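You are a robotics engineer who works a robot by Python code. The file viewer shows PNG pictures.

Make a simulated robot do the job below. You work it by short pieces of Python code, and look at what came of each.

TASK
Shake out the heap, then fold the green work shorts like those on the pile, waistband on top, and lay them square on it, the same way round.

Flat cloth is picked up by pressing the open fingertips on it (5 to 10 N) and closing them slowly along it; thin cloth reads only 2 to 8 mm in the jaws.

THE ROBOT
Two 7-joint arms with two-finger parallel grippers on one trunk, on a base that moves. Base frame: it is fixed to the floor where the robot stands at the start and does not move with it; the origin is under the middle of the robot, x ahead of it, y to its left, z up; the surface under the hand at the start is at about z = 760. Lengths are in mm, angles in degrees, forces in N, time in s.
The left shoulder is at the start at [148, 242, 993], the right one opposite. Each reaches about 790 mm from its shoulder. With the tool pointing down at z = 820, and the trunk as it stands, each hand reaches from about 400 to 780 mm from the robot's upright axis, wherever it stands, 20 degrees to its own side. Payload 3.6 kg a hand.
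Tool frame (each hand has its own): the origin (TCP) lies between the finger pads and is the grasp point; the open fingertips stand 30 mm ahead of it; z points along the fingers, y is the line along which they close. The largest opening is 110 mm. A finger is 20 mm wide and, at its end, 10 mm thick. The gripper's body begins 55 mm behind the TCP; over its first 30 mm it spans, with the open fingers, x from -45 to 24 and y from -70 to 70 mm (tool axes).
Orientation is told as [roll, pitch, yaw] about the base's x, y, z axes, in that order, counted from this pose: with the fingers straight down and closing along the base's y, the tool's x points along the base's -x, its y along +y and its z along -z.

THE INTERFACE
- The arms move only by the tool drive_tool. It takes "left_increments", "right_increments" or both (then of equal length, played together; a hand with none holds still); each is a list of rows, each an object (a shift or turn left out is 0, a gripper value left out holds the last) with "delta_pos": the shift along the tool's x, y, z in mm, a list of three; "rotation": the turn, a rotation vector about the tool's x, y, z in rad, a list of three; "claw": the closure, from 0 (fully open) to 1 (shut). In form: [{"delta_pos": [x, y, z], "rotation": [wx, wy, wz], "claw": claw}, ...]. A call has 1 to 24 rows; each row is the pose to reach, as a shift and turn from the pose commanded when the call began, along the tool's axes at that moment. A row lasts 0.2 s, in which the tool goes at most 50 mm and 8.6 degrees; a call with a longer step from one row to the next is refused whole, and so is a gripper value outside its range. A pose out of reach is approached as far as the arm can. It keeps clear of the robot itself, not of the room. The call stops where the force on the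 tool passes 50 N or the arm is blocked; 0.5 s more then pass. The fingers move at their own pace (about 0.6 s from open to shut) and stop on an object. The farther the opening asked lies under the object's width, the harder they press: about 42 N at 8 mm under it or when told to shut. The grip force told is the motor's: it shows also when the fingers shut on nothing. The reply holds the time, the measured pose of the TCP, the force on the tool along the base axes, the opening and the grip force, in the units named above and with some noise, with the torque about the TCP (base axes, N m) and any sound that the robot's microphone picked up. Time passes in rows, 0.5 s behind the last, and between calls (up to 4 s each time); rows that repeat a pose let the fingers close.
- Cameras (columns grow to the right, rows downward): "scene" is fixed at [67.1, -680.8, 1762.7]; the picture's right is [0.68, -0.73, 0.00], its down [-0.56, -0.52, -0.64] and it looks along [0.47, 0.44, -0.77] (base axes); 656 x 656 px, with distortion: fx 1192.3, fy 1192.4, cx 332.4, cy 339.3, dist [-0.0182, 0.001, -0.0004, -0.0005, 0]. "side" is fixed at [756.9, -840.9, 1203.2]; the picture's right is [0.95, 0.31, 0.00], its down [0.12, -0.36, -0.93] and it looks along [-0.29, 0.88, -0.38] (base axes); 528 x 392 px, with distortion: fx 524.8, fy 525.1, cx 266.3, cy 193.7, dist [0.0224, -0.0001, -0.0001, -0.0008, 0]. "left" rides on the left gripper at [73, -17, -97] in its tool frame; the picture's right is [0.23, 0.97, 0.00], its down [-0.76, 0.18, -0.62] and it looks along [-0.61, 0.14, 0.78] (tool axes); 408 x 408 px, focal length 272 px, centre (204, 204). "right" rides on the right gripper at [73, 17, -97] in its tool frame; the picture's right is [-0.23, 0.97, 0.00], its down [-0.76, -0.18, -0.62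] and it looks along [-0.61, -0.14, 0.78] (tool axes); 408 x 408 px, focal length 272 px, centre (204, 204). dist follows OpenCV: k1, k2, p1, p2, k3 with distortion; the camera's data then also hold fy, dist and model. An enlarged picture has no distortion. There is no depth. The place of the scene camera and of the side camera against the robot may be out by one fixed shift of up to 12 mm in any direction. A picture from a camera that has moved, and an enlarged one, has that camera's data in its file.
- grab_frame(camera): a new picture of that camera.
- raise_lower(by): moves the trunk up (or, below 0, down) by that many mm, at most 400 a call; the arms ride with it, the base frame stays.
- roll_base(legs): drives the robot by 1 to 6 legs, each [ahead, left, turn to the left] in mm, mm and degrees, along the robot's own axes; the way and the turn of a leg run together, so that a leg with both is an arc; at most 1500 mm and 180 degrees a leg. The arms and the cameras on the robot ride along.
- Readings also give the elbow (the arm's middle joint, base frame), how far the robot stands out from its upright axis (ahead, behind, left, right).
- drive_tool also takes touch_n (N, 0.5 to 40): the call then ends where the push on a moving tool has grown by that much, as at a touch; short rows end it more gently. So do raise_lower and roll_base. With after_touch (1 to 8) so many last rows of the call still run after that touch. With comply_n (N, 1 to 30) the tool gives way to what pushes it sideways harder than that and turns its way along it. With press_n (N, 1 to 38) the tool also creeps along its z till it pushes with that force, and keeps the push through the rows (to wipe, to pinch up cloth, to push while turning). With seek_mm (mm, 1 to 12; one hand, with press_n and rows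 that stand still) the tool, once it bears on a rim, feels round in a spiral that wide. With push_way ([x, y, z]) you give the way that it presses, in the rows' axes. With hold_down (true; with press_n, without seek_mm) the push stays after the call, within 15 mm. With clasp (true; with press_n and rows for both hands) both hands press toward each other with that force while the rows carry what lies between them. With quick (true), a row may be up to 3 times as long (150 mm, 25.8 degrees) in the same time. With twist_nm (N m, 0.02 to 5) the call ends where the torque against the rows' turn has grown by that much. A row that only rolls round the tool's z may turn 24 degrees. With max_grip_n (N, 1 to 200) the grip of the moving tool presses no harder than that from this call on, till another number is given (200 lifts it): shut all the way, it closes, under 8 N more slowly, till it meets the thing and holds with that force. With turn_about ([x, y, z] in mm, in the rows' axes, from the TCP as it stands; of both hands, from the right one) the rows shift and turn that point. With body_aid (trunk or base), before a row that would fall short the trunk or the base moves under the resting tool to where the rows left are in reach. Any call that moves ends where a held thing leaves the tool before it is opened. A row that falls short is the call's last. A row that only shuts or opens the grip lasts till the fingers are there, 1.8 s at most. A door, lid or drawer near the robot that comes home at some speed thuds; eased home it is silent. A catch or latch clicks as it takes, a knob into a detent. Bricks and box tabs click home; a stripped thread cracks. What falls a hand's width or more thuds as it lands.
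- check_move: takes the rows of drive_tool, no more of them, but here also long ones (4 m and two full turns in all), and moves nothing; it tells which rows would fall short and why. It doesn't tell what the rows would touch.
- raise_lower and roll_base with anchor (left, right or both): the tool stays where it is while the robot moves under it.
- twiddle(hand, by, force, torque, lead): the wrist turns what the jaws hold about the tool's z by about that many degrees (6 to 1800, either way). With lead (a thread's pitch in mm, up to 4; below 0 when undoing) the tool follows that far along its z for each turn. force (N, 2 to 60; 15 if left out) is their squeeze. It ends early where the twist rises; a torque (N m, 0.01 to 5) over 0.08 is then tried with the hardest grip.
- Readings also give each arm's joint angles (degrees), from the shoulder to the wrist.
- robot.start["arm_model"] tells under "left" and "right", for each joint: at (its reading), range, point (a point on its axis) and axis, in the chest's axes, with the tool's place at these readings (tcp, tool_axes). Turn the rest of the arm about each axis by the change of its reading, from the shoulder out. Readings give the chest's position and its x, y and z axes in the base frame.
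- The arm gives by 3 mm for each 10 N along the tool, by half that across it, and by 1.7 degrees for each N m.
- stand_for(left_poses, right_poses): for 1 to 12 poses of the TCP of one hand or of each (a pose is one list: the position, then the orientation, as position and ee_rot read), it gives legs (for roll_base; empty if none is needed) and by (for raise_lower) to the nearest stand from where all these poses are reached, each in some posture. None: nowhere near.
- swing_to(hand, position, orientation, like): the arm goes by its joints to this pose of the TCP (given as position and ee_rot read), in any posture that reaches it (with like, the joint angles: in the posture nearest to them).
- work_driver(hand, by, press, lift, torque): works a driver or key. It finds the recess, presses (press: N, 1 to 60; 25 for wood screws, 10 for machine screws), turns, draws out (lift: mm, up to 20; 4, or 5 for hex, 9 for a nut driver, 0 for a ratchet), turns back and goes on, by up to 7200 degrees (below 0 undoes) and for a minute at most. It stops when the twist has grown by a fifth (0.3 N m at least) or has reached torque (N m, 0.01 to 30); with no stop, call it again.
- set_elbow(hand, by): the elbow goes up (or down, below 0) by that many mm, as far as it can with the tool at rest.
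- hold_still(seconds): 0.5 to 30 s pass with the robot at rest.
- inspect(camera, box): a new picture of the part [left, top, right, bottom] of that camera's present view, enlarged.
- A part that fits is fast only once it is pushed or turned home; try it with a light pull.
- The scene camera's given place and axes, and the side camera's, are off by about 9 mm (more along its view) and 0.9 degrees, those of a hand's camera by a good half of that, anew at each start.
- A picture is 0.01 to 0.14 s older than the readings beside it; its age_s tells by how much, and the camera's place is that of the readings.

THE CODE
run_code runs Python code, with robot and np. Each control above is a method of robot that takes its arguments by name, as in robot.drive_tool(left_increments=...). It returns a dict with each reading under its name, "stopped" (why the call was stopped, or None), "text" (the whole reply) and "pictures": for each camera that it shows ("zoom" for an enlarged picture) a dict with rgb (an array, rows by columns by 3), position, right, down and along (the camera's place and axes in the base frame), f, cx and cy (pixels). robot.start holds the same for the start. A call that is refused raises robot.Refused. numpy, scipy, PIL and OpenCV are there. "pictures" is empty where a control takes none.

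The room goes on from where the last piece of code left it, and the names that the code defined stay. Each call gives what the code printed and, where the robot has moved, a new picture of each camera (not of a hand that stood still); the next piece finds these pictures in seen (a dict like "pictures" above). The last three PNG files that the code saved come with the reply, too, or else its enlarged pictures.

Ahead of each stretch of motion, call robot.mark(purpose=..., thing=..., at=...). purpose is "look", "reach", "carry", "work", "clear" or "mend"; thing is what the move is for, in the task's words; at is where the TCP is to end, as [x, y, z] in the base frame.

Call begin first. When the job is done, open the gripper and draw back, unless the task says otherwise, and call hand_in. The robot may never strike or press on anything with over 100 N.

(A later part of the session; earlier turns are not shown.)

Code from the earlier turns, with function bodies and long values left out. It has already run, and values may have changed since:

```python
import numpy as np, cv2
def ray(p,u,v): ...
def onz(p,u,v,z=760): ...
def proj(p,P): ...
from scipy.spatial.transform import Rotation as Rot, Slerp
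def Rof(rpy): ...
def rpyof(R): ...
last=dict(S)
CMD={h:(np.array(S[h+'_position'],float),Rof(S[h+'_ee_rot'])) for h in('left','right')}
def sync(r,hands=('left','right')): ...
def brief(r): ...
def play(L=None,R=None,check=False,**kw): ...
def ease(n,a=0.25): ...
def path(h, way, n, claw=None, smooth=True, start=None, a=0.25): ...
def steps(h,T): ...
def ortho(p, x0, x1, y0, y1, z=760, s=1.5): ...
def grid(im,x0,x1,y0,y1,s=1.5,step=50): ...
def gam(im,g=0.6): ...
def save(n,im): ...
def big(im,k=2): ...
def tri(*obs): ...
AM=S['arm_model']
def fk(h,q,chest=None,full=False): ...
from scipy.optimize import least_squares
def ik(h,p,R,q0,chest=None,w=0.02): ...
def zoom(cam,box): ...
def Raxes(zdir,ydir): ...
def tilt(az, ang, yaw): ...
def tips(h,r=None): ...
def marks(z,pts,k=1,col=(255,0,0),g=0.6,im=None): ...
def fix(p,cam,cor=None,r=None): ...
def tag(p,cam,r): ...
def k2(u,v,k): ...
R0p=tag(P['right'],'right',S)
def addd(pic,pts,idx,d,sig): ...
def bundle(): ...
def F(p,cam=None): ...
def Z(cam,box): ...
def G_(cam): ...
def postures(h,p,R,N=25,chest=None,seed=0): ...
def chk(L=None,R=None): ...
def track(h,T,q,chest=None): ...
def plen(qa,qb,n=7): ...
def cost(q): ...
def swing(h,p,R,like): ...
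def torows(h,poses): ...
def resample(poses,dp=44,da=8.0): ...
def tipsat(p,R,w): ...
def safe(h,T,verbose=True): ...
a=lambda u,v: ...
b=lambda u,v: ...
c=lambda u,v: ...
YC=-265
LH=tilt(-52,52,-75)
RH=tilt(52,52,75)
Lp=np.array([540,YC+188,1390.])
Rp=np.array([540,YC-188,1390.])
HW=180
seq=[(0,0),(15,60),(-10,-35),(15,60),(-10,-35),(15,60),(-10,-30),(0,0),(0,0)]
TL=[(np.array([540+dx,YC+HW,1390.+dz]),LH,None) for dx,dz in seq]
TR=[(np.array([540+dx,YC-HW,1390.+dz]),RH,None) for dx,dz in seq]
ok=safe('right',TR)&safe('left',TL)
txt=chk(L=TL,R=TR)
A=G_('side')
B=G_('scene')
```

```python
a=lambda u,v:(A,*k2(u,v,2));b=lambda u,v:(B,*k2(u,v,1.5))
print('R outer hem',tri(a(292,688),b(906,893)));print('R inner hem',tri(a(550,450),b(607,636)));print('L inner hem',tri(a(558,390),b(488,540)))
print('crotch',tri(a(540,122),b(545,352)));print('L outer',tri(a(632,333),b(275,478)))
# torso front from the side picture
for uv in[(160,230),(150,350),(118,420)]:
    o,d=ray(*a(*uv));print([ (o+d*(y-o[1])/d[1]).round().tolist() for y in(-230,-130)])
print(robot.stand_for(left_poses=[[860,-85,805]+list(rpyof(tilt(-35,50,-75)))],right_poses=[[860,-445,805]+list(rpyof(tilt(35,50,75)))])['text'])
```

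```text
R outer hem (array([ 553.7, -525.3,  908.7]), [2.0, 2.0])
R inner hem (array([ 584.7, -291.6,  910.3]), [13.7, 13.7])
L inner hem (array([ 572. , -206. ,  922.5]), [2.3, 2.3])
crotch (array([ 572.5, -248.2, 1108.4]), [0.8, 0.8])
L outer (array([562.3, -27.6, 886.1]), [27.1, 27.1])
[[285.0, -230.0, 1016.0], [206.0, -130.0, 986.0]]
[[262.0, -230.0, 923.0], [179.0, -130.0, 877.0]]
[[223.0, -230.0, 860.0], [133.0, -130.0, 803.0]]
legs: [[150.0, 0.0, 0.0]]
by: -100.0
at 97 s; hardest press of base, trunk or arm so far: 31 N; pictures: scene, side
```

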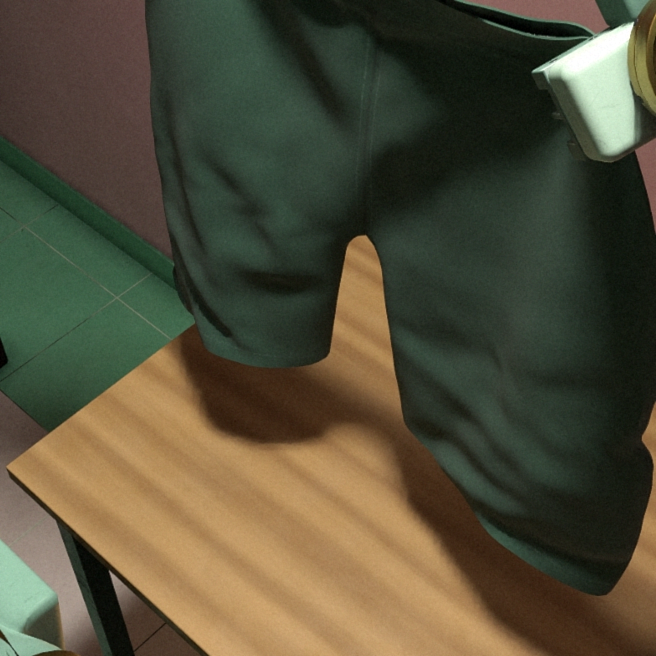

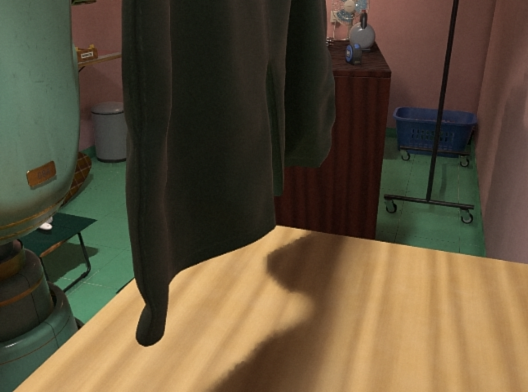

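```python
def pose(p,R): return [float(x) for x in p]+[float(x) for x in rpyof(R)]
def sf(L=None,R=None):
    a={}
    if L: a['left_poses']=[pose(*x) for x in L]
    if R: a['right_poses']=[pose(*x) for x in R]
    r=robot.stand_for(**a);return r['text'].replace('\n',' ')
Ls=([850,-85,800],tilt(-35,45,-75))
for t in (0,20,35):
    print('start',t,sf([Ls],[([400,5,790],tilt(110,t,180))]))
print('end',sf([([850,-445,810],tilt(-30,45,-75))],[([400,-535,800],tilt(110,20,180))]))
print('all',sf([Ls,([850,-445,810],tilt(-30,45,-75))],[([400,5,790],tilt(110,25,180)),([400,-535,800],tilt(110,20,180))]))
print('pile near corners',sf([([585,-580,830],tilt(-60,30,-12))],[([525,-825,830],tilt(0,10,168))]))
```

```text
start 0 legs: [[0.0, 150.0, 0.0], [0.0, 0.0, -15.0]] by: -200.0
start 20 legs: [[150.0, 0.0, 0.0]] by: -100.0
start 35 legs: [[150.0, 0.0, 0.0]] by: -100.0
end legs: [[0.0, 0.0, -30.0]] by: -300.0
all legs: None by: None
pile near corners legs: [[75.0, -150.0, 0.0]] by: -100.0
at 97 s; hardest press of base, trunk or arm so far: 31 N; pictures: scene, side
```

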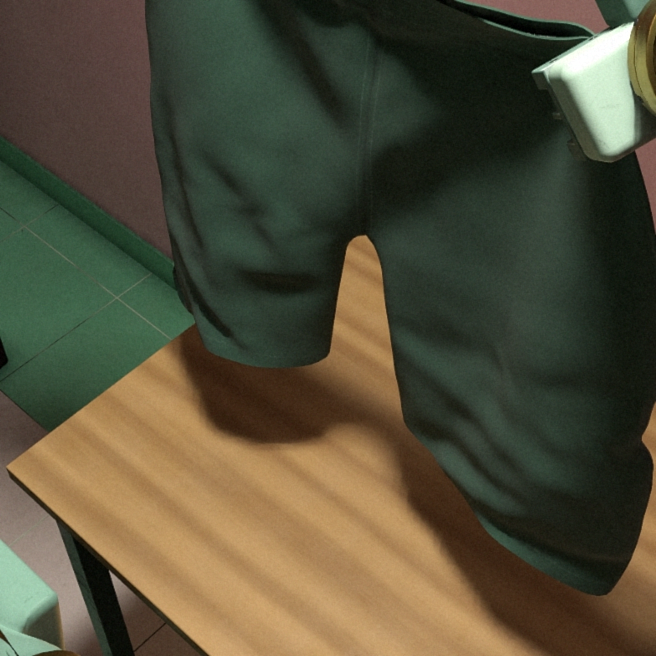

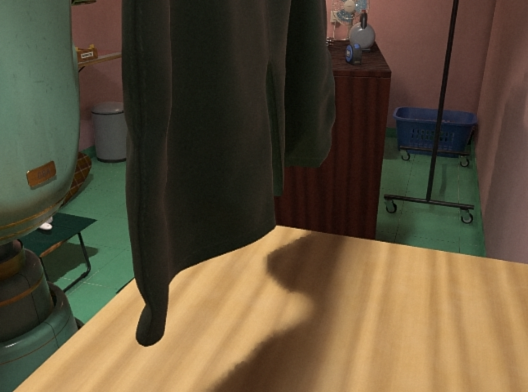

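```python
def chest(bx,by,hd,z):
    off=np.interp(z,[880,1000,1200],[165,132,52]);pit=np.interp(z,[880,1000,1200],[27,21.1,7.9])
    Rz=Rot.from_euler('z',hd,degrees=True).as_matrix();C=Rz@Rot.from_euler('y',pit,degrees=True).as_matrix()
    return {'chest position':np.array([bx,by,0])+Rz@np.array([off,0,0])+[0,0,z],'chest axes':C.T}
def hull(h,p,R,w):
    s=-1 if h=='left' else 1
    pts=[[x,sg*(w/2+10),30] for x in(-10,10) for sg in(-1,1)]+[[x,y,-55] for x in(-45,24) for y in(-70,70)]+[[73+dx,17*s+dy,-97+dz] for dx in(-20,20) for dy in(-20,20) for dz in(-25,15)]
    P_=np.array([p+R@np.array(x) for x in pts]);return P_[:4,2].min().round(),P_[4:8,2].min().round(),P_[8:,2].min().round()
def sim(h,q,segs):
    # segs: list of (pos,R,chest); interpolates everything
    for (p0,Ra,c0),(p1,Rb,c1) in zip(segs[:-1],segs[1:]):
        em=0;zm=1e9
        for s in np.linspace(0,1,7)[1:]:
            c=chest(*(np.array(c0)*(1-s)+np.array(c1)*s));R=Slerp([0,1],Rot.from_matrix([Ra,Rb]))(s).as_matrix()
            q,e=ik(h,np.array(p0)*(1-s)+np.array(p1)*s,R,q,c,w=0.05);em=max(em,e);el=fk(h,q,c,full=True)[2][3];zm=min(zm,el[2])
        print(h,np.round(p1),q.round(),'err',round(em,1),'elbow',el.round(),round(zm))
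    return q
QS={}
for h,s in(('left',1),('right',-1)):
    Ra=tilt(-s*70,52,-s*82);Rb=tilt(-s*42,42,-s*80);y=YC+s*182
    segs=[(CMD[h][0],CMD[h][1],(49,-230,0,1200)),([490,y,1300],Ra,(49,-230,0,1200)),([290,y,1060],Ra,(-151,-230,0,960)),([490,y,1060],Ra,(49,-230,0,960)),([680,y,935],tilt(-s*55,46,-s*80),(49,-230,0,960)),([850,y,802],Rb,(49,-230,0,960))]
    QS[h]=sim(h,np.array(last[h+'_joint angles']),segs);print(hull(h,np.array([850,y,802.]),Rb,3),hull(h,np.array([850,y,802.]),Rb,40))
```

```text
left [ 490  -83 1300] [  89.   42.  -30.  111.  140. -110.   25.] err 0.0 elbow [ 362.  211. 1184.] 1184
left [ 290  -83 1060] [ 105.   48.  -25.  126.  147. -108.   38.] err 0.0 elbow [228. 237. 950.] 950
left [ 490  -83 1060] [ 105.   48.  -25.  126.  147. -108.   38.] err 0.0 elbow [428. 237. 950.] 950
left [680 -83 935] [  87.   34.  -29.  106.  113. -112.   11.] err 0.0 elbow [462. 172. 858.] 858
left [850 -83 802] [ 87.  15. -31.  61.  80. -90. -32.] err 0.0 elbow [495.  78. 842.] 831
(np.float64(770.0), np.float64(801.0), np.float64(799.0)) (np.float64(762.0), np.float64(801.0), np.float64(799.0))
right [ 490 -447 1300] [ 145.   67. -106.  107.  -61.   76.  118.] err 0.0 elbow [ 227. -747. 1301.] 1301
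right [ 290 -447 1060] [162.  77. -95. 122. -65.  81. 129.] err 0.0 elbow [  75. -770. 1023.] 1023
right [ 490 -447 1060] [162.  77. -95. 122. -65.  81. 129.] err 0.0 elbow [ 275. -770. 1023.] 1023
right [ 680 -447  935] [ 142.   60. -107.  104.  -78.   59.  122.] err 0.0 elbow [ 370. -729. 1033.] 1025
right [ 850 -447  802] [ 120.   34. -106.   60.  -74.   50.  102.] err 0.0 elbow [ 483. -623.  977.] 977
(np.float64(770.0), np.float64(801.0), np.float64(799.0)) (np.float64(762.0), np.float64(801.0), np.float64(799.0))
at 97 s; hardest press of base, trunk or arm so far: 31 N; pictures: none, as the robot has not moved
```

```python
HW=182
La=tilt(-70,52,-82);Ra=tilt(70,52,82)
TL=path('left',[([490,YC+HW,1305],La)],6,a=0.5);TR=path('right',[([490,YC-HW,1305],Ra)],6,a=0.5)
ok=safe('right',TR)&safe('left',TL);txt=chk(L=TL,R=TR);print(txt)
if ok and 'every row' in txt:
    robot.mark(purpose='carry',thing='green work shorts: lay them flat on the table',at=[290,YC+HW,1065])
    r=play(L=TL,R=TR)
    r=robot.roll_base(legs=[[-200,0,0]]);sync(r);brief(r)
```

```text
right steps (np.float64(24.4), np.float64(3.5)) elbow zmin 1306.0 end [ 227. -748. 1306.] wrist zmin 1422.0 q end [ 145.   66. -105.  106.  -61.   76.  118.] ik err 0.0 bad []
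left steps (np.float64(24.4), np.float64(3.5)) elbow zmin 1188.0 end [ 360.  209. 1188.] wrist zmin 1422.0 q end [  89.   42.  -30.  110.  140. -110.   25.] ik err 0.0 bad []
every row is in reach
t 99.2 stopped None
  left [488.9, -83.4, 1306.2] [14.9, -50.4, -88.6] F [0.1, -0.3, -1.2] w 3.1 g 41.9 q [89.6, 43.3, -31.1, 110.5, 140.1, -109.1, 24.8] el [357.0, 212.1, 1193.0]
  right [488.1, -447.5, 1307.4] [-15.3, -50.0, 89.2] F [0.3, 0.1, -1.2] w 3.1 g 41.0 q [144.1, 66.2, -103.9, 106.7, -62.5, 76.8, 119.0] el [227.0, -748.1, 1305.8]
  left joints allow a turn about the tool's z of: [240.0, -190.0] | right joints allow a turn about the tool's z of: [60.0, -290.0] | trunk travel left (down, up): [-313.0, 450.0] | robot x, y, heading: [48.8, -230.6, -0.0] | stands out: [480.0, 300.0, 520.0, 590.0] | chest position: [98.8, -231.9, 1203.1] | hardest press of base, trunk or arm so far: 31 N | stops so far: 1
t 101.2 stopped None
  left [283.9, -83.6, 1306.8] [15.0, -50.4, -88.8] F [0.2, -0.5, -1.4] w 3.1 g 42.0 q [89.7, 43.3, -31.1, 110.5, 140.0, -109.1, 24.8] el [154.0, 213.1, 1193.0]
  right [282.9, -447.2, 1307.7] [-15.4, -50.0, 89.2] F [0.0, 0.2, -1.4] w 3.1 g 42.1 q [144.1, 66.2, -103.9, 106.7, -62.5, 76.8, 119.0] el [22.0, -748.0, 1306.0]
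  trunk travel left (down, up): [-317.0, 446.0] | robot x, y, heading: [-154.4, -232.6, -0.4] | stands out: [480.0, 320.0, 520.0, 590.0] | chest position: [-105.9, -231.4, 1203.3] | hardest press of base, trunk or arm so far: 31 N | stops so far: 1
at 101 s; hardest press of base, trunk or arm so far: 31 N; pictures: scene, right, left, side
```

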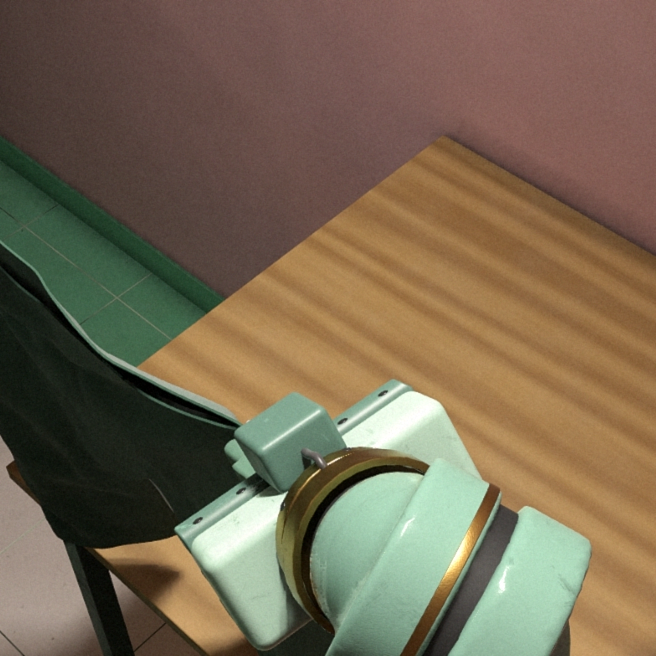

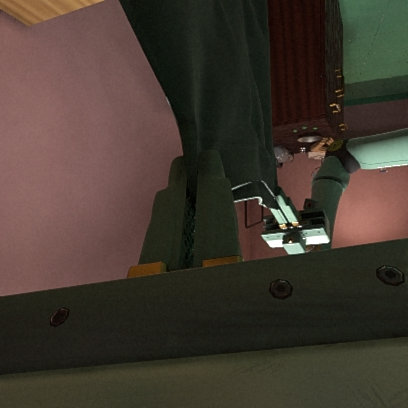

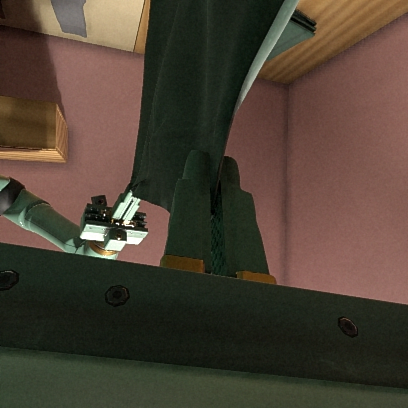

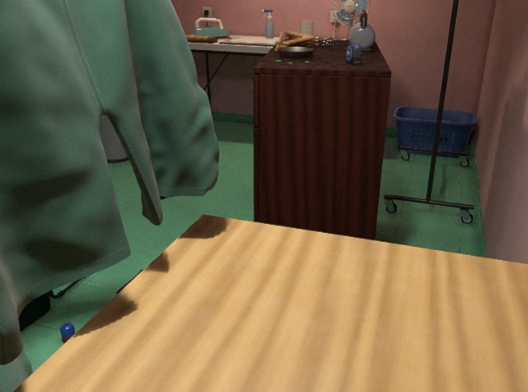

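```python
A=G_('side');B=G_('scene');C=G_('left')
save('a',big(gam(A['rgb'],.5),2));save('b',big(gam(B['rgb'],.5),1.5));save('c',big(gam(C['rgb'],.5),2))
for uv in[(0,0),(133,52),(60,32),(85,0)]: print(uv,onz(C,*uv).round())
for uv,y in[((217,180),10),((217,180),-20),((160,224),-205),((128,255),-300),((10,362),-540)]:
    o,d=ray(A,*uv);print((o+d*(y-o[1])/d[1]).round())
```

```text
(0, 0) [ -25. -886.  760.]
(133, 52) [  347. -1018.   760.]
(60, 32) [ 111. -985.  760.]
(85, 0) [ 195. -797.  760.]
[385.  10. 843.]
[399. -20. 856.]
[ 385. -205.  849.]
[ 389. -300.  847.]
[ 418. -540.  866.]
at 105 s; hardest press of base, trunk or arm so far: 31 N; pictures: a.png, b.png, c.png
```

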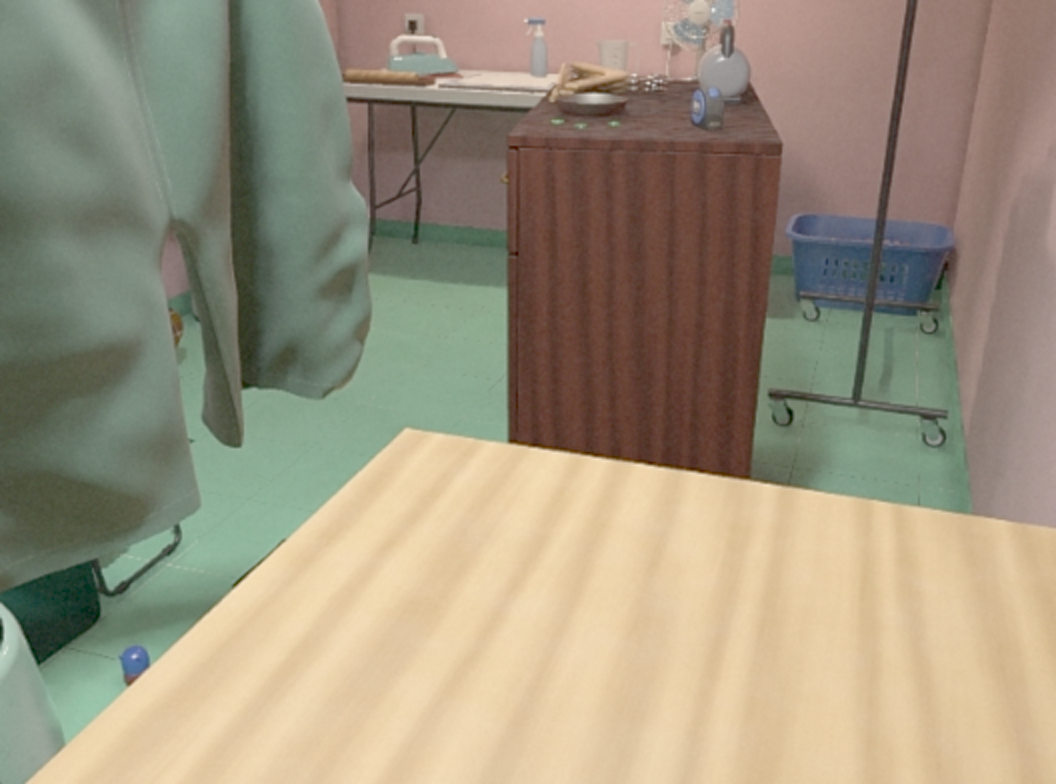

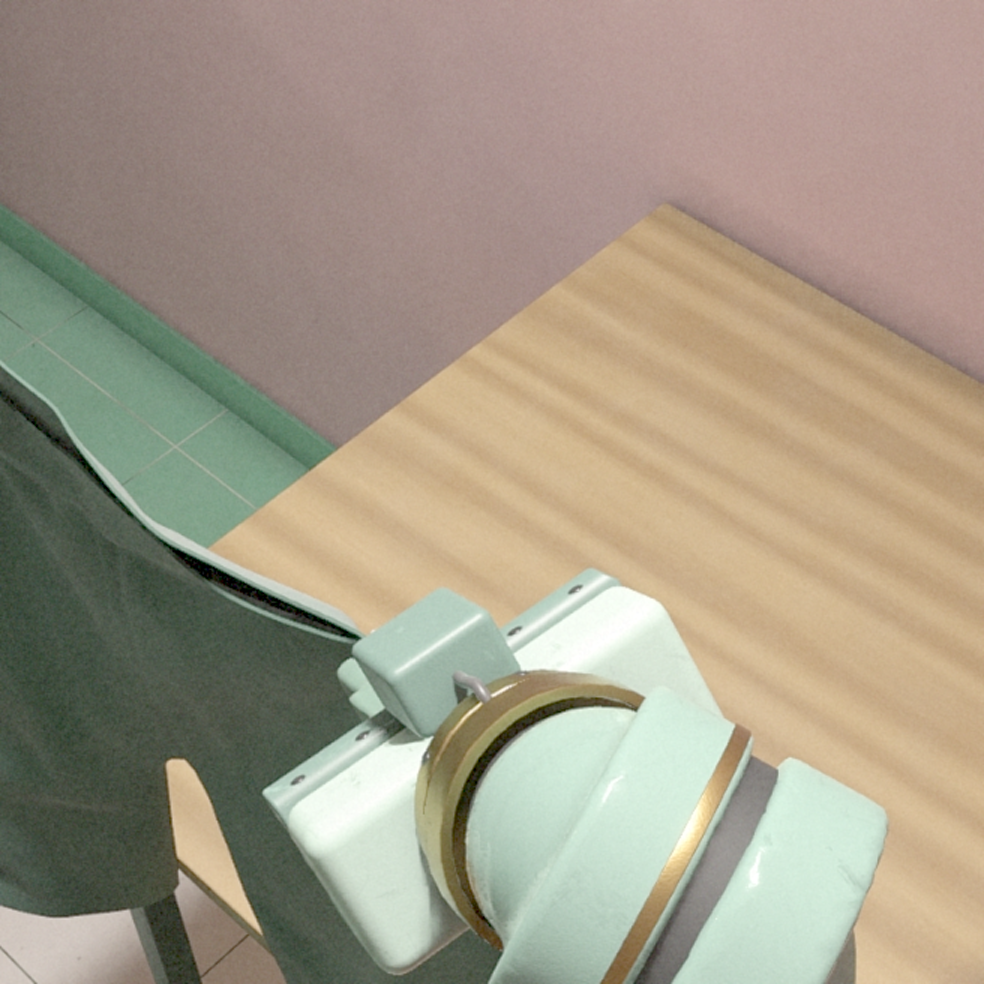

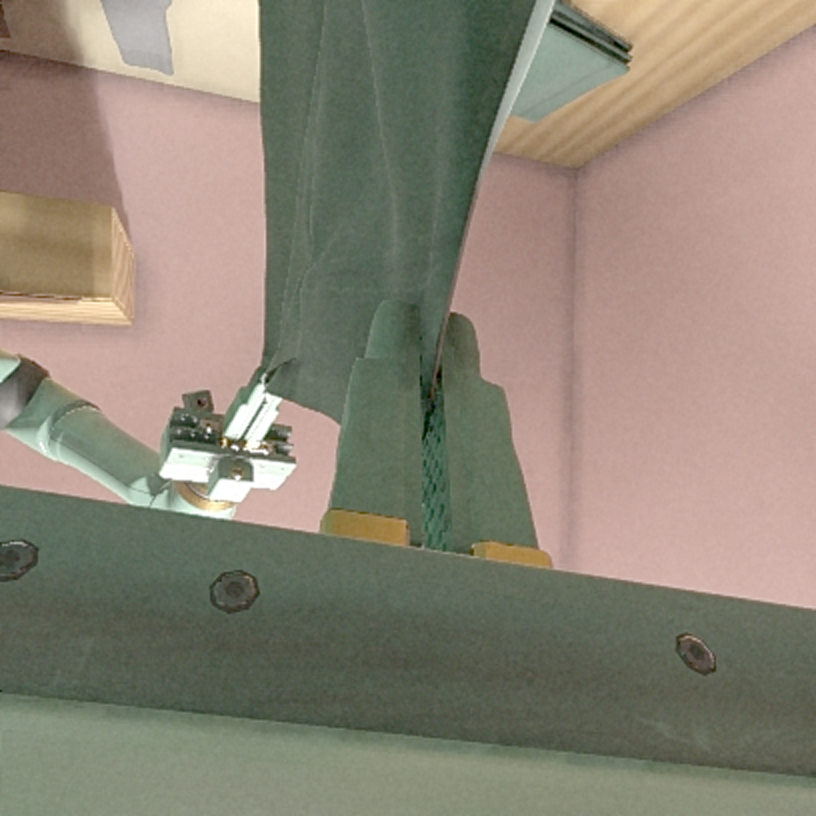

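```python
def ony(p,u,v,y): o,d=ray(p,u,v);return o+d*(y-o[1])/d[1]
def onx(p,u,v,x): o,d=ray(p,u,v);return o+d*(x-o[0])/d[0]
bt=ony(C,*k2(132,323,2),-1030);bb=ony(C,*k2(134,252,2),-1030);print('shelf back',bt.round(),bb.round())
print('front',onz(C,*k2(110,297,2),bt[2]).round(),onz(C,*k2(112,205,2),bb[2]).round(),onx(C,*k2(110,297,2),bt[0]).round(),onx(C,*k2(112,205,2),bb[0]).round())
for i in range(4):
    r=robot.grab_frame(camera='side');im=r['pictures']['side']['rgb'].astype(int)
    row=im[165];d=np.abs(np.diff(row[150:240].sum(1)));print(r.get('time_s'),150+d.argmax(),ony(A,150+d.argmax(),165,10).round())
```

```text
shelf back [  126. -1030.  1176.] [  128. -1030.  1053.]
front [ 128. -767. 1176.] [ 128. -783. 1053.] [ 126. -785. 1173.] [ 128. -780. 1054.]
None 181 [311.  10. 864.]
None 182 [313.  10. 865.]
None 182 [313.  10. 865.]
None 183 [316.  10. 865.]
at 109 s; hardest press of base, trunk or arm so far: 31 N; pictures: none, as the robot has not moved
```

```python
def shelfgap(h,q,c=None):
    p,R,pts=fk(h,q,c,full=True);lo=np.array([-900,-1030,1050]);hi=np.array([130,-778,1178]);g=1e9
    for a_,b_ in((pts[1],pts[3]),(pts[3],pts[5])):
        for s in np.linspace(0,1,6):
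            X=a_*(1-s)+b_*s;g=min(g,np.linalg.norm(X-np.clip(X,lo,hi))-70)
    return round(g)
def elbow_to(h,q,dz,c=None):
    p,R,pts=fk(h,q,c,full=True);z0=pts[3][2];rg=np.array(AM[h]['range'])
    for k in np.linspace(0,1,6)[1:]:
        qq=q.copy()
        def f(x):
            a_,B_,pt=fk(h,x,c,full=True);return np.concatenate([a_-p,Rot.from_matrix(R.T@B_).as_rotvec()*300,[0.1*(pt[3][2]-z0-k*dz)],0.005*(x-qq)])
        q=least_squares(f,np.clip(q,rg[:,0]+.1,rg[:,1]-.1),bounds=(rg[:,0],rg[:,1])).x
    return q
qr=np.array(last['right_joint angles']);ql=np.array(last['left_joint angles'])
print('now',shelfgap('right',qr))
for dz in(0,60,110):
    q=elbow_to('right',qr,dz);print(dz,q.round(),fk('right',q,full=True)[2][3].round())
    for Rt in (Ra,tilt(75,35,82)):
        T=path('right',[([283,-447,1060],Rt)],8)
        tr=track('right',T,q);print('   ',[shelfgap('right',x) for x,e in tr],tr[-1][0].round(),fk('right',tr[-1][0],full=True)[2][3].round(),round(tr[-1][1],1))
T=path('left',[([283,-83,1060],La)],8);safe('left',T)
print('floor things',onz(A,68,340,0).round(),onz(A,20,330,0).round(),onz(A,50,310,0).round())
```

```text
now 62
0 [ 144.   66. -104.  107.  -62.   77.  119.] [  21. -747. 1306.]
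    [54, 39, 23, 10, -2, -12, -19, -23] [ 119.   76. -118.  123.  -67.   42.  113.] [  12. -769. 1224.] 0.0
    [57, 48, 39, 31, 25, 19, 15, 14] [ 126.   67. -121.  120.  -80.   59.  124.] [  48. -750. 1257.] 0.0
60 [ 170.   59. -138.  107.  -42.   67.  108.] [ -14. -730. 1364.]
    [107, 94, 82, 70, 56, 41, 27, 22] [ 142.   69. -147.  123.  -49.   33.  103.] [  19. -759. 1271.] 0.0
    [110, 105, 101, 99, 94, 89, 81, 78] [ 146.   58. -147.  120.  -61.   45.  117.] [  50. -728. 1319.] 0.0
110 [ 170.   59. -139.  107.  -42.   67.  108.] [ -13. -730. 1365.]
    [107, 95, 82, 71, 56, 41, 27, 22] [ 142.   69. -147.  123.  -49.   33.  103.] [  19. -759. 1271.] 0.0
    [110, 105, 101, 99, 94, 89, 81, 78] [ 146.   58. -147.  120.  -61.   45.  117.] [  50. -728. 1319.] 0.0
left steps (np.float64(37.7), np.float64(0.1)) elbow zmin 1011.0 end [  55.  216. 1011.] wrist zmin 1177.0 q end [ 37.  43. -18. 127. 110. -94.  -1.] ik err 0.0 bad []
floor things [-379.  387.    0.] [-580.  380.    0.] [-561.  516.    0.]
at 109 s; hardest press of base, trunk or arm so far: 31 N; pictures: none, as the robot has not moved
```

```python
robot.mark(purpose='carry',thing='green work shorts: lay them flat on the table',at=[283,-86,1070])
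r=robot.set_elbow(hand='right',by=55);sync(r);brief(r)
HW=179
La=tilt(-75,35,-82);Ra=tilt(75,35,82)
TL=path('left',[([283,YC+HW,1070],La)],9,a=0.4);TR=path('right',[([283,YC-HW,1070],Ra)],9,a=0.4)
gaps=[shelfgap('right',x) for x,e in track('right',TR,np.array(last['right_joint angles']))];print(gaps)
ok=safe('right',TR)&safe('left',TL);txt=chk(L=TL,R=TR);print(txt)
if ok and 'every row' in txt and min(gaps)>55:
    r=play(L=TL,R=TR)
```

```text
t 110.5 stopped None
  left [284.4, -83.2, 1306.4] [14.9, -50.4, -88.7] F [0.1, -0.3, -1.8] w 3.1 g 41.7 q [89.6, 43.3, -31.0, 110.5, 140.1, -109.1, 24.8] el [154.0, 213.1, 1193.0]
  right [283.5, -446.7, 1307.8] [-15.5, -49.8, 89.2] F [0.2, -0.1, -1.1] w 3.1 g 42.0 q [167.2, 60.3, -134.3, 106.7, -45.3, 68.1, 110.1] el [-7.9, -734.0, 1356.0]
  trunk travel left (down, up): [-317.0, 446.0] | robot x, y, heading: [-154.4, -232.6, -0.4] | stands out: [480.0, 320.0, 520.0, 580.0] | chest position: [-105.5, -231.1, 1203.1] | hardest press of base, trunk or arm so far: 31 N | stops so far: 1
[104, 100, 96, 93, 91, 91, 91, 86, 84]
right steps (np.float64(37.2), np.float64(2.7)) elbow zmin 1325.0 end [  49. -726. 1325.] wrist zmin 1226.0 q end [ 148.   57. -147.  120.  -60.   46.  117.] ik err 0.0 bad []
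left steps (np.float64(36.9), np.float64(2.7)) elbow zmin 1076.0 end [ 110.  221. 1076.] wrist zmin 1226.0 q end [  59.   46.  -37.  122.  120. -107.   15.] ik err 0.0 bad []
every row is in reach
t 113.1 stopped None
  left [283.7, -86.5, 1069.2] [5.0, -34.9, -83.6] F [0.1, -1.3, -1.3] w 3.1 g 41.7 q [59.2, 45.9, -36.9, 122.4, 119.9, -106.5, 14.9] el [109.8, 221.1, 1076.1]
  right [282.6, -443.7, 1069.4] [-4.8, -35.2, 83.5] F [0.2, 0.6, -0.8] w 3.1 g 42.1 q [131.1, 65.7, -125.0, 120.3, -76.4, 57.2, 123.5] el [47.0, -748.0, 1270.0]
  left joints allow a turn about the tool's z of: [220.0, -170.0] | right joints allow a turn about the tool's z of: [50.0, -290.0] | trunk travel left (down, up): [-317.0, 446.0] | robot x, y, heading: [-154.4, -232.6, -0.4] | stands out: [490.0, 320.0, 530.0, 590.0] | chest position: [-105.1, -231.7, 1203.3] | hardest press of base, trunk or arm so far: 31 N | stops so far: 1
at 113 s; hardest press of base, trunk or arm so far: 31 N; pictures: scene, right, left, side
```

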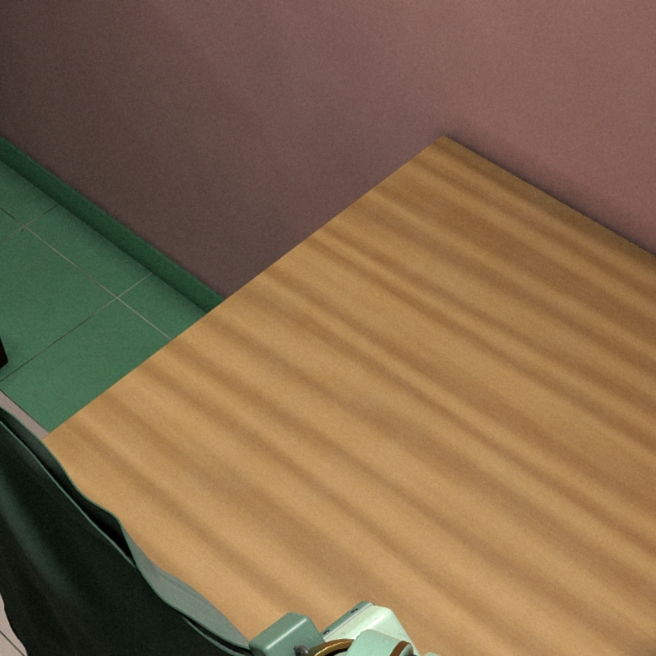

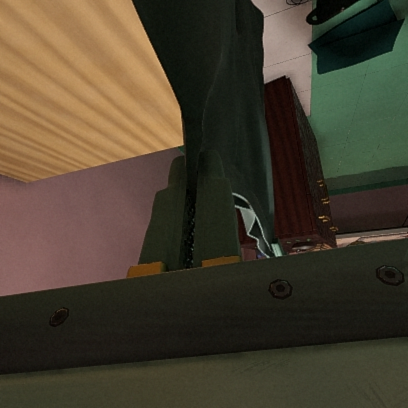

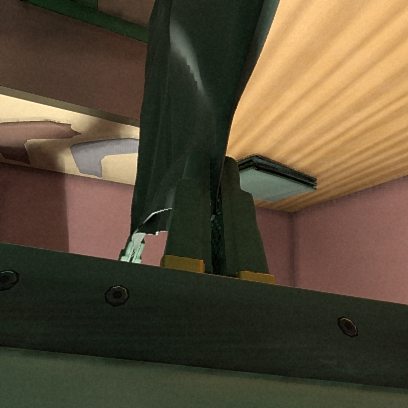

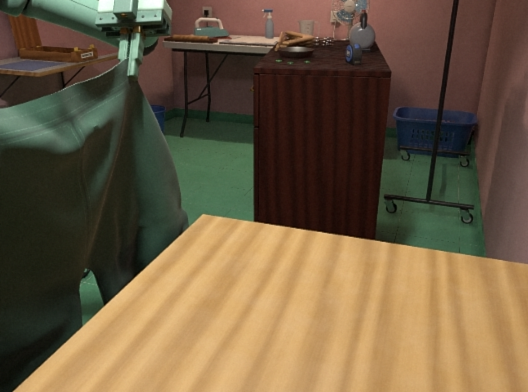

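```python
C=G_('left')
for z in(600,680,720,760): print(z,onz(C,20,100,z).round(),onz(C,130,125,z).round(),onz(F(R0p),27,45.3,z).round(),'| floor bar',onz(C,75,22,z-600).round())
save('c',big(gam(C['rgb'],.45),2))
r=robot.roll_base(legs=[[205,0,0.4]]);sync(r);brief(r)
```

```text
600 [ -76. -855.  600.] [ 254. -851.  600.] [ 344. -668.  600.] | floor bar [  -49. -1110.     0.]
680 [ -25. -715.  680.] [ 252. -711.  680.] [ 343. -622.  680.] | floor bar [  -27. -1028.    80.]
720 [   0. -645.  720.] [ 251. -642.  720.] [ 343. -599.  720.] | floor bar [ -17. -987.  120.]
760 [  26. -575.  760.] [ 250. -572.  760.] [ 342. -576.  760.] | floor bar [  -6. -946.  160.]
t 118.2 stopped None
  left [488.7, -82.9, 1069.8] [5.0, -35.0, -83.2] F [-0.7, -1.3, -1.6] w 3.1 g 42.5 q [59.2, 45.9, -36.9, 122.4, 120.0, -106.4, 14.9] el [312.9, 224.1, 1076.1]
  right [490.1, -440.9, 1070.3] [-4.6, -34.9, 83.8] F [-0.1, 0.8, -0.7] w 3.1 g 42.0 q [131.2, 65.4, -125.1, 120.1, -76.3, 57.7, 123.5] el [258.0, -745.9, 1271.0]
  trunk travel left (down, up): [-317.0, 446.0] | robot x, y, heading: [57.0, -230.7, 0.1] | stands out: [480.0, 300.0, 530.0, 590.0] | chest position: [100.7, -230.9, 1203.5] | hardest press of base, trunk or arm so far: 31 N | stops so far: 1
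at 118 s; hardest press of base, trunk or arm so far: 31 N; pictures: scene, right, left, side, c.png
```

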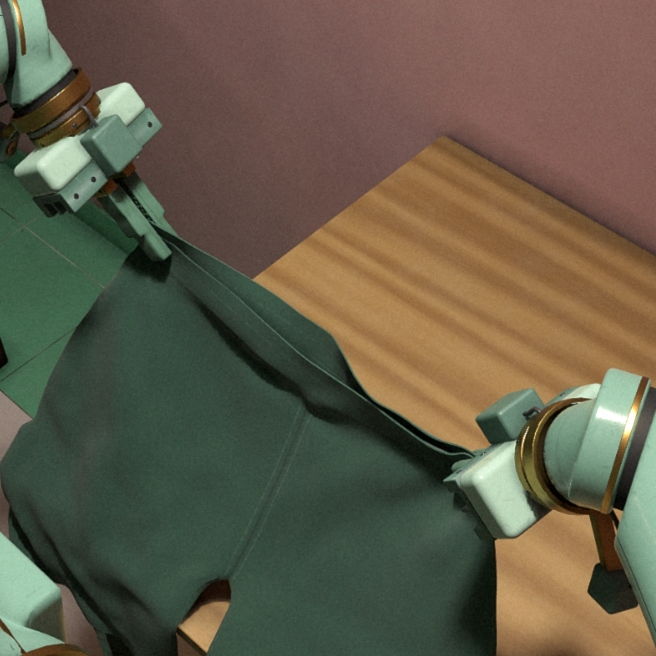

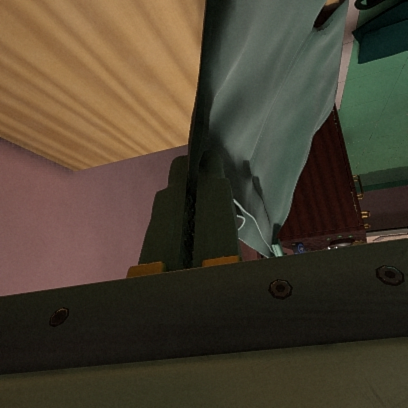

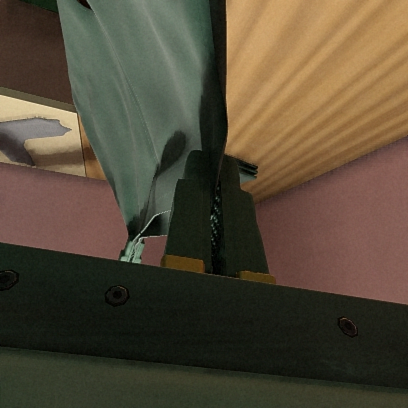

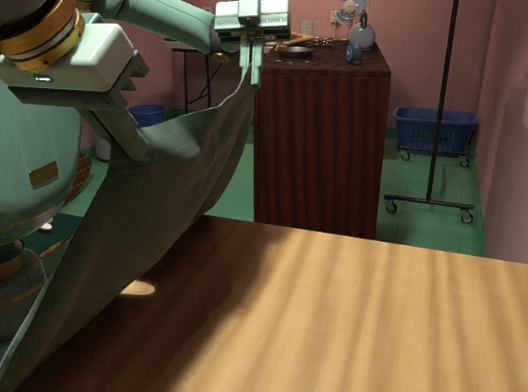

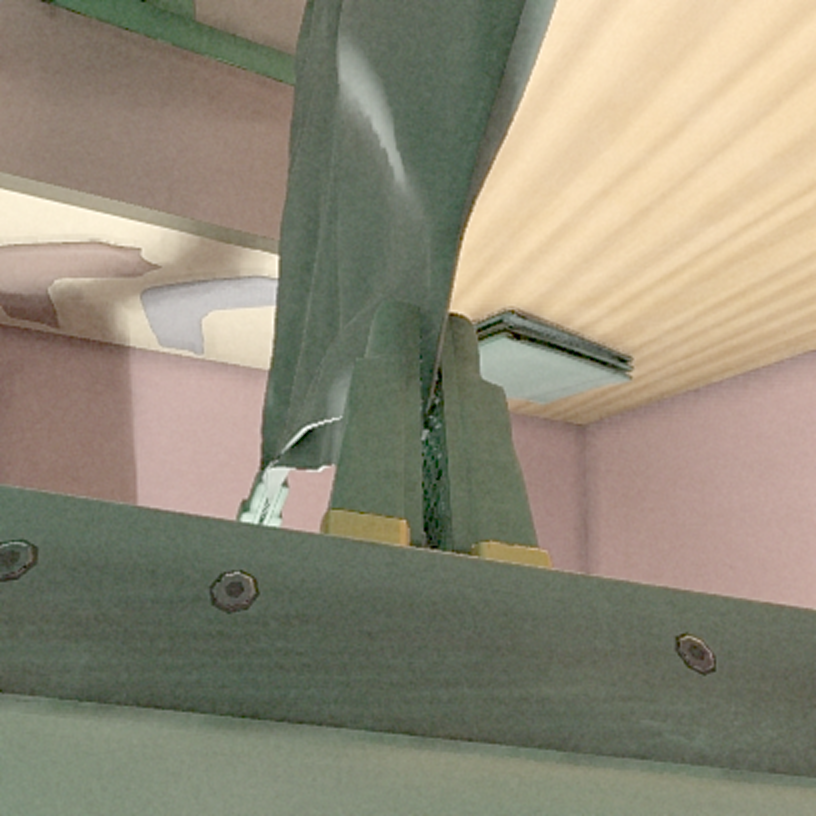

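```python
YC=-267
def simT(h,q,T,c=None):
    zs=[];em=0
    for p,R,_ in T:
        q,e=ik(h,p,R,q,c,w=0.05);em=max(em,e);zs.append(fk(h,q,c,full=True)[2][3][2])
    return q,round(min(zs)),round(em,1)
for zt in(1000,960):
  for h,s in(('left',1),('right',-1)):
    y=YC+s*180;Rm=tilt(-s*65,38,-s*82);Rb=tilt(-s*42,40,-s*80)
    T=path(h,[([640,y,972],Rm)],8);q,zm,e=simT(h,np.array(last[h+'_joint angles']),T);print(h,q.round(),zm,e)
    q=sim(h,q,[(T[-1][0],Rm,(52,-230,0,1200)),(T[-1][0],Rm,(52,-230,0,zt))])
    for dz in (0,90):
        c=chest(52,-230,0,zt);q2=elbow_to(h,q,dz,c) if dz else q
        T2=path(h,[([850,y,802],Rb)],10,start=(T[-1][0],Rm));print('   ',dz,q2.round(),[np.round(x) for x in simT(h,q2,T2,c)])
```

```text
left [ 55.  27. -34.  86.  97. -97. -19.] 1026 0.0
left [640. -87. 972.] [  92.   38.  -38.  106.  126. -115.   16.] err 0.0 elbow [453. 189. 932.] 932
    0 [  92.   38.  -38.  106.  126. -115.   16.] [array([ 85.,  14., -36.,  55.,  80., -83., -36.]), np.int64(874), np.float64(0.0)]
    90 [116.  50. -73. 106. 129. -85.   0.] [array([ 99.,  24., -74.,  55., 102., -63., -37.]), np.int64(941), np.float64(0.0)]
right [ 106.   47. -117.   85.  -65.   46.  103.] 1219 0.0
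right [ 640. -447.  972.] [ 147.   59. -113.  104.  -74.   70.  117.] err 0.0 elbow [ 359. -724. 1092.] 1092
    0 [ 147.   59. -113.  104.  -74.   70.  117.] [array([ 114.,   30., -109.,   53.,  -70.,   49.,   98.]), np.int64(1000), np.float64(0.0)]
    90 [ 170.   47. -147.  104.  -44.   54.  104.] [array([ 124.,   25., -133.,   53.,  -38.,   40.,   88.]), np.int64(1037), np.float64(0.0)]
left [ 55.  27. -34.  86.  97. -97. -19.] 1026 0.0
left [640. -87. 972.] [ 101.   38.  -40.  104.  132. -118.   21.] err 0.0 elbow [468. 190. 923.] 923
    0 [ 101.   38.  -40.  104.  132. -118.   21.] [array([ 89.,  17., -37.,  61.,  83., -90., -29.]), np.int64(850), np.float64(0.0)]
    90 [127.  50. -77. 104. 135. -87.   2.] [array([107.,  27., -78.,  61., 106., -65., -31.]), np.int64(927), np.float64(0.0)]
right [ 106.   47. -117.   85.  -65.   46.  103.] 1219 0.0
right [ 640. -447.  972.] [ 153.   58. -111.  102.  -73.   76.  117.] err 0.0 elbow [ 363. -723. 1064.] 1064
    0 [ 153.   58. -111.  102.  -73.   76.  117.] [array([ 122.,   33., -109.,   60.,  -73.,   51.,  103.]), np.int64(985), np.float64(0.0)]
    90 [ 170.   52. -135.  102.  -55.   65.  110.] [array([ 129.,   30., -127.,   60.,  -51.,   44.,   97.]), np.int64(1015), np.float64(0.0)]
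at 118 s; hardest press of base, trunk or arm so far: 31 N; pictures: none, as the robot has not moved
```

```python
HW=180
TL=path('left',[([640,YC+HW,972],tilt(-65,38,-82))],8,a=0.4);TR=path('right',[([640,YC-HW,972],tilt(65,38,82))],8,a=0.4)
ok=safe('right',TR)&safe('left',TL);txt=chk(L=TL,R=TR);print(txt)
if ok and 'every row' in txt:
    robot.mark(purpose='carry',thing='green work shorts: lay them flat on the table',at=[850,YC+HW,802])
    r=play(L=TL,R=TR)
    r=robot.set_elbow(hand='left',by=100);brief(r)
    r=robot.raise_lower(by=-200,anchor='both');sync(r);brief(r)
```

```text
right steps (np.float64(31.5), np.float64(1.3)) elbow zmin 1219.0 end [ 352. -684. 1219.] wrist zmin 1122.0 q end [ 106.   47. -117.   85.  -65.   46.  103.] ik err 0.0 bad []
left steps (np.float64(31.7), np.float64(1.2)) elbow zmin 1026.0 end [ 345.  139. 1026.] wrist zmin 1122.0 q end [ 55.  27. -34.  86.  97. -97. -19.] ik err 0.0 bad []
every row is in reach
t 123.4 stopped None
  left [640.6, -87.5, 971.5] [12.8, -36.3, -86.2] F [-0.5, -2.1, -0.5] w 3.1 g 41.9 q [54.8, 26.9, -33.8, 86.4, 97.0, -97.5, -19.1] el [345.1, 138.9, 1024.8]
  right [641.2, -446.3, 971.2] [-12.6, -36.2, 86.2] F [-0.4, 1.8, -0.7] w 3.1 g 41.6 q [105.0, 47.5, -116.3, 84.5, -65.2, 46.2, 102.8] el [352.0, -683.9, 1218.1]
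  left joints allow a turn about the tool's z of: [150.0, -190.0] | right joints allow a turn about the tool's z of: [90.0, -280.0] | trunk travel left (down, up): [-317.0, 446.0] | robot x, y, heading: [57.0, -230.7, 0.1] | stands out: [630.0, 300.0, 440.0, 530.0] | chest position: [101.8, -231.0, 1203.6] | hardest press of base, trunk or arm so far: 31 N | stops so far: 1
t 124.8 stopped None
  left [640.3, -88.0, 971.4] [12.9, -36.2, -86.1] F [-0.5, -1.4, -0.9] w 3.1 g 42.4 q [78.0, 41.0, -75.0, 86.5, 109.0, -65.5, -25.6] el [360.0, 195.0, 1123.9]
  right [640.7, -446.7, 971.6] [-12.5, -36.2, 86.2] F [0.0, 1.5, -0.7] w 3.1 g 42.2 q [104.9, 47.6, -116.3, 84.5, -65.2, 46.2, 102.8] el [352.0, -683.9, 1218.1]
  trunk travel left (down, up): [-317.0, 446.0] | robot x, y, heading: [57.0, -230.7, 0.2] | stands out: [630.0, 300.0, 500.0, 530.0] | chest position: [101.5, -231.1, 1203.9] | hardest press of base, trunk or arm so far: 31 N | stops so far: 1
t 128.3 stopped None
  left [640.1, -86.8, 972.6] [13.1, -36.4, -86.2] F [-0.2, -1.8, -1.0] w 3.1 g 42.0 q [111.9, 49.0, -68.6, 105.3, 127.1, -87.0, 1.3] el [422.0, 230.0, 1014.8]
  right [640.5, -446.2, 973.1] [-12.7, -36.0, 86.2] F [0.1, 1.5, -0.7] w 3.1 g 41.5 q [146.9, 58.3, -114.3, 103.4, -73.0, 68.6, 116.6] el [358.0, -723.0, 1099.1]
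  trunk travel left (down, up): [-117.0, 646.0] | robot x, y, heading: [57.0, -230.7, 0.1] | stands out: [630.0, 300.0, 530.0, 570.0] | chest position: [180.5, -230.5, 1005.6] | hardest press of base, trunk or arm so far: 31 N | stops so far: 1
at 128 s; hardest press of base, trunk or arm so far: 31 N; pictures: scene, right, left, side
```

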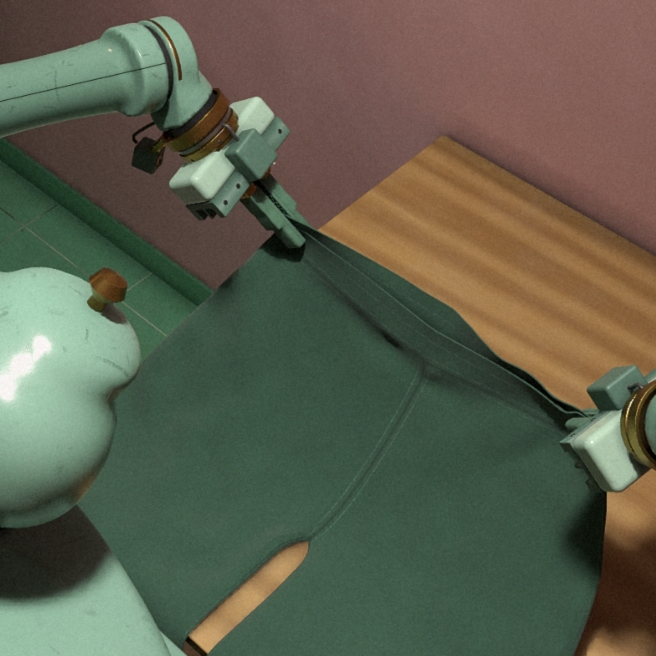

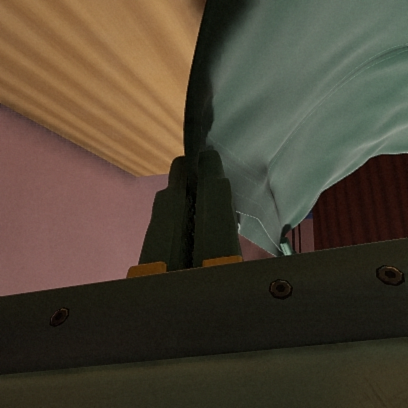

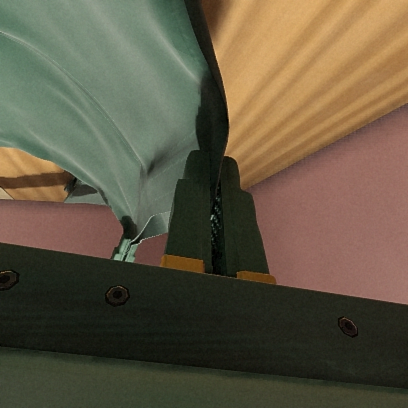

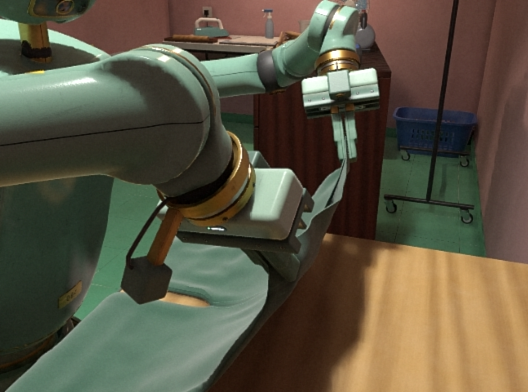

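```python
Lb=tilt(-55,36,-82);Rb=tilt(55,36,82)
TL=path('left',[([735,YC+HW,865],tilt(-60,37,-82)),([805,YC+HW,803],Lb)],10,a=0.4);TR=path('right',[([735,YC-HW,865],tilt(60,37,82)),([805,YC-HW,803],Rb)],10,a=0.4)
print(hull('left',TL[-1][0],Lb,3),hull('right',TR[-1][0],Rb,35))
ok=safe('right',TR)&safe('left',TL);txt=chk(L=TL,R=TR);print(txt)
if ok and 'every row' in txt:
    r=play(L=TL,R=TR)
B=G_('scene');save('a',grid(gam(ortho(B,300,950,-620,80,z=768)),300,950,-620,80))
```

```text
(np.float64(770.0), np.float64(816.0), np.float64(811.0)) (np.float64(766.0), np.float64(816.0), np.float64(811.0))
right steps (np.float64(33.3), np.float64(1.1)) elbow zmin 1016.0 end [ 472. -626. 1016.] wrist zmin 957.0 q end [ 117.   35. -112.   61.  -67.   55.   95.] ik err 0.0 bad []
left steps (np.float64(33.3), np.float64(1.1)) elbow zmin 937.0 end [481. 130. 937.] wrist zmin 957.0 q end [ 96.  27. -70.  62. 108. -74. -33.] ik err 0.0 bad []
every row is in reach
t 131.1 stopped None
  left [804.4, -88.4, 800.5] [17.9, -31.7, -87.4] F [-1.0, -4.3, 1.4] w 3.1 g 41.8 q [95.4, 26.6, -68.1, 61.5, 107.9, -75.2, -33.2] el [481.0, 128.0, 933.1]
  right [804.6, -445.6, 803.5] [-18.1, -32.1, 87.2] F [-1.4, 4.2, 4.0] w 3.4 g 42.2 q [115.9, 35.0, -110.1, 61.0, -67.9, 56.0, 95.3] el [471.1, -628.1, 1014.0]
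  left joints allow a turn about the tool's z of: [140.0, -230.0] | right joints allow a turn about the tool's z of: [80.0, -270.0] | trunk travel left (down, up): [-117.0, 646.0] | robot x, y, heading: [57.0, -230.7, 0.1] | stands out: [790.0, 300.0, 430.0, 470.0] | chest position: [180.2, -230.5, 1005.7] | hardest press of base, trunk or arm so far: 31 N | stops so far: 1
at 131 s; hardest press of base, trunk or arm so far: 31 N; pictures: scene, right, left, side, a.png
```

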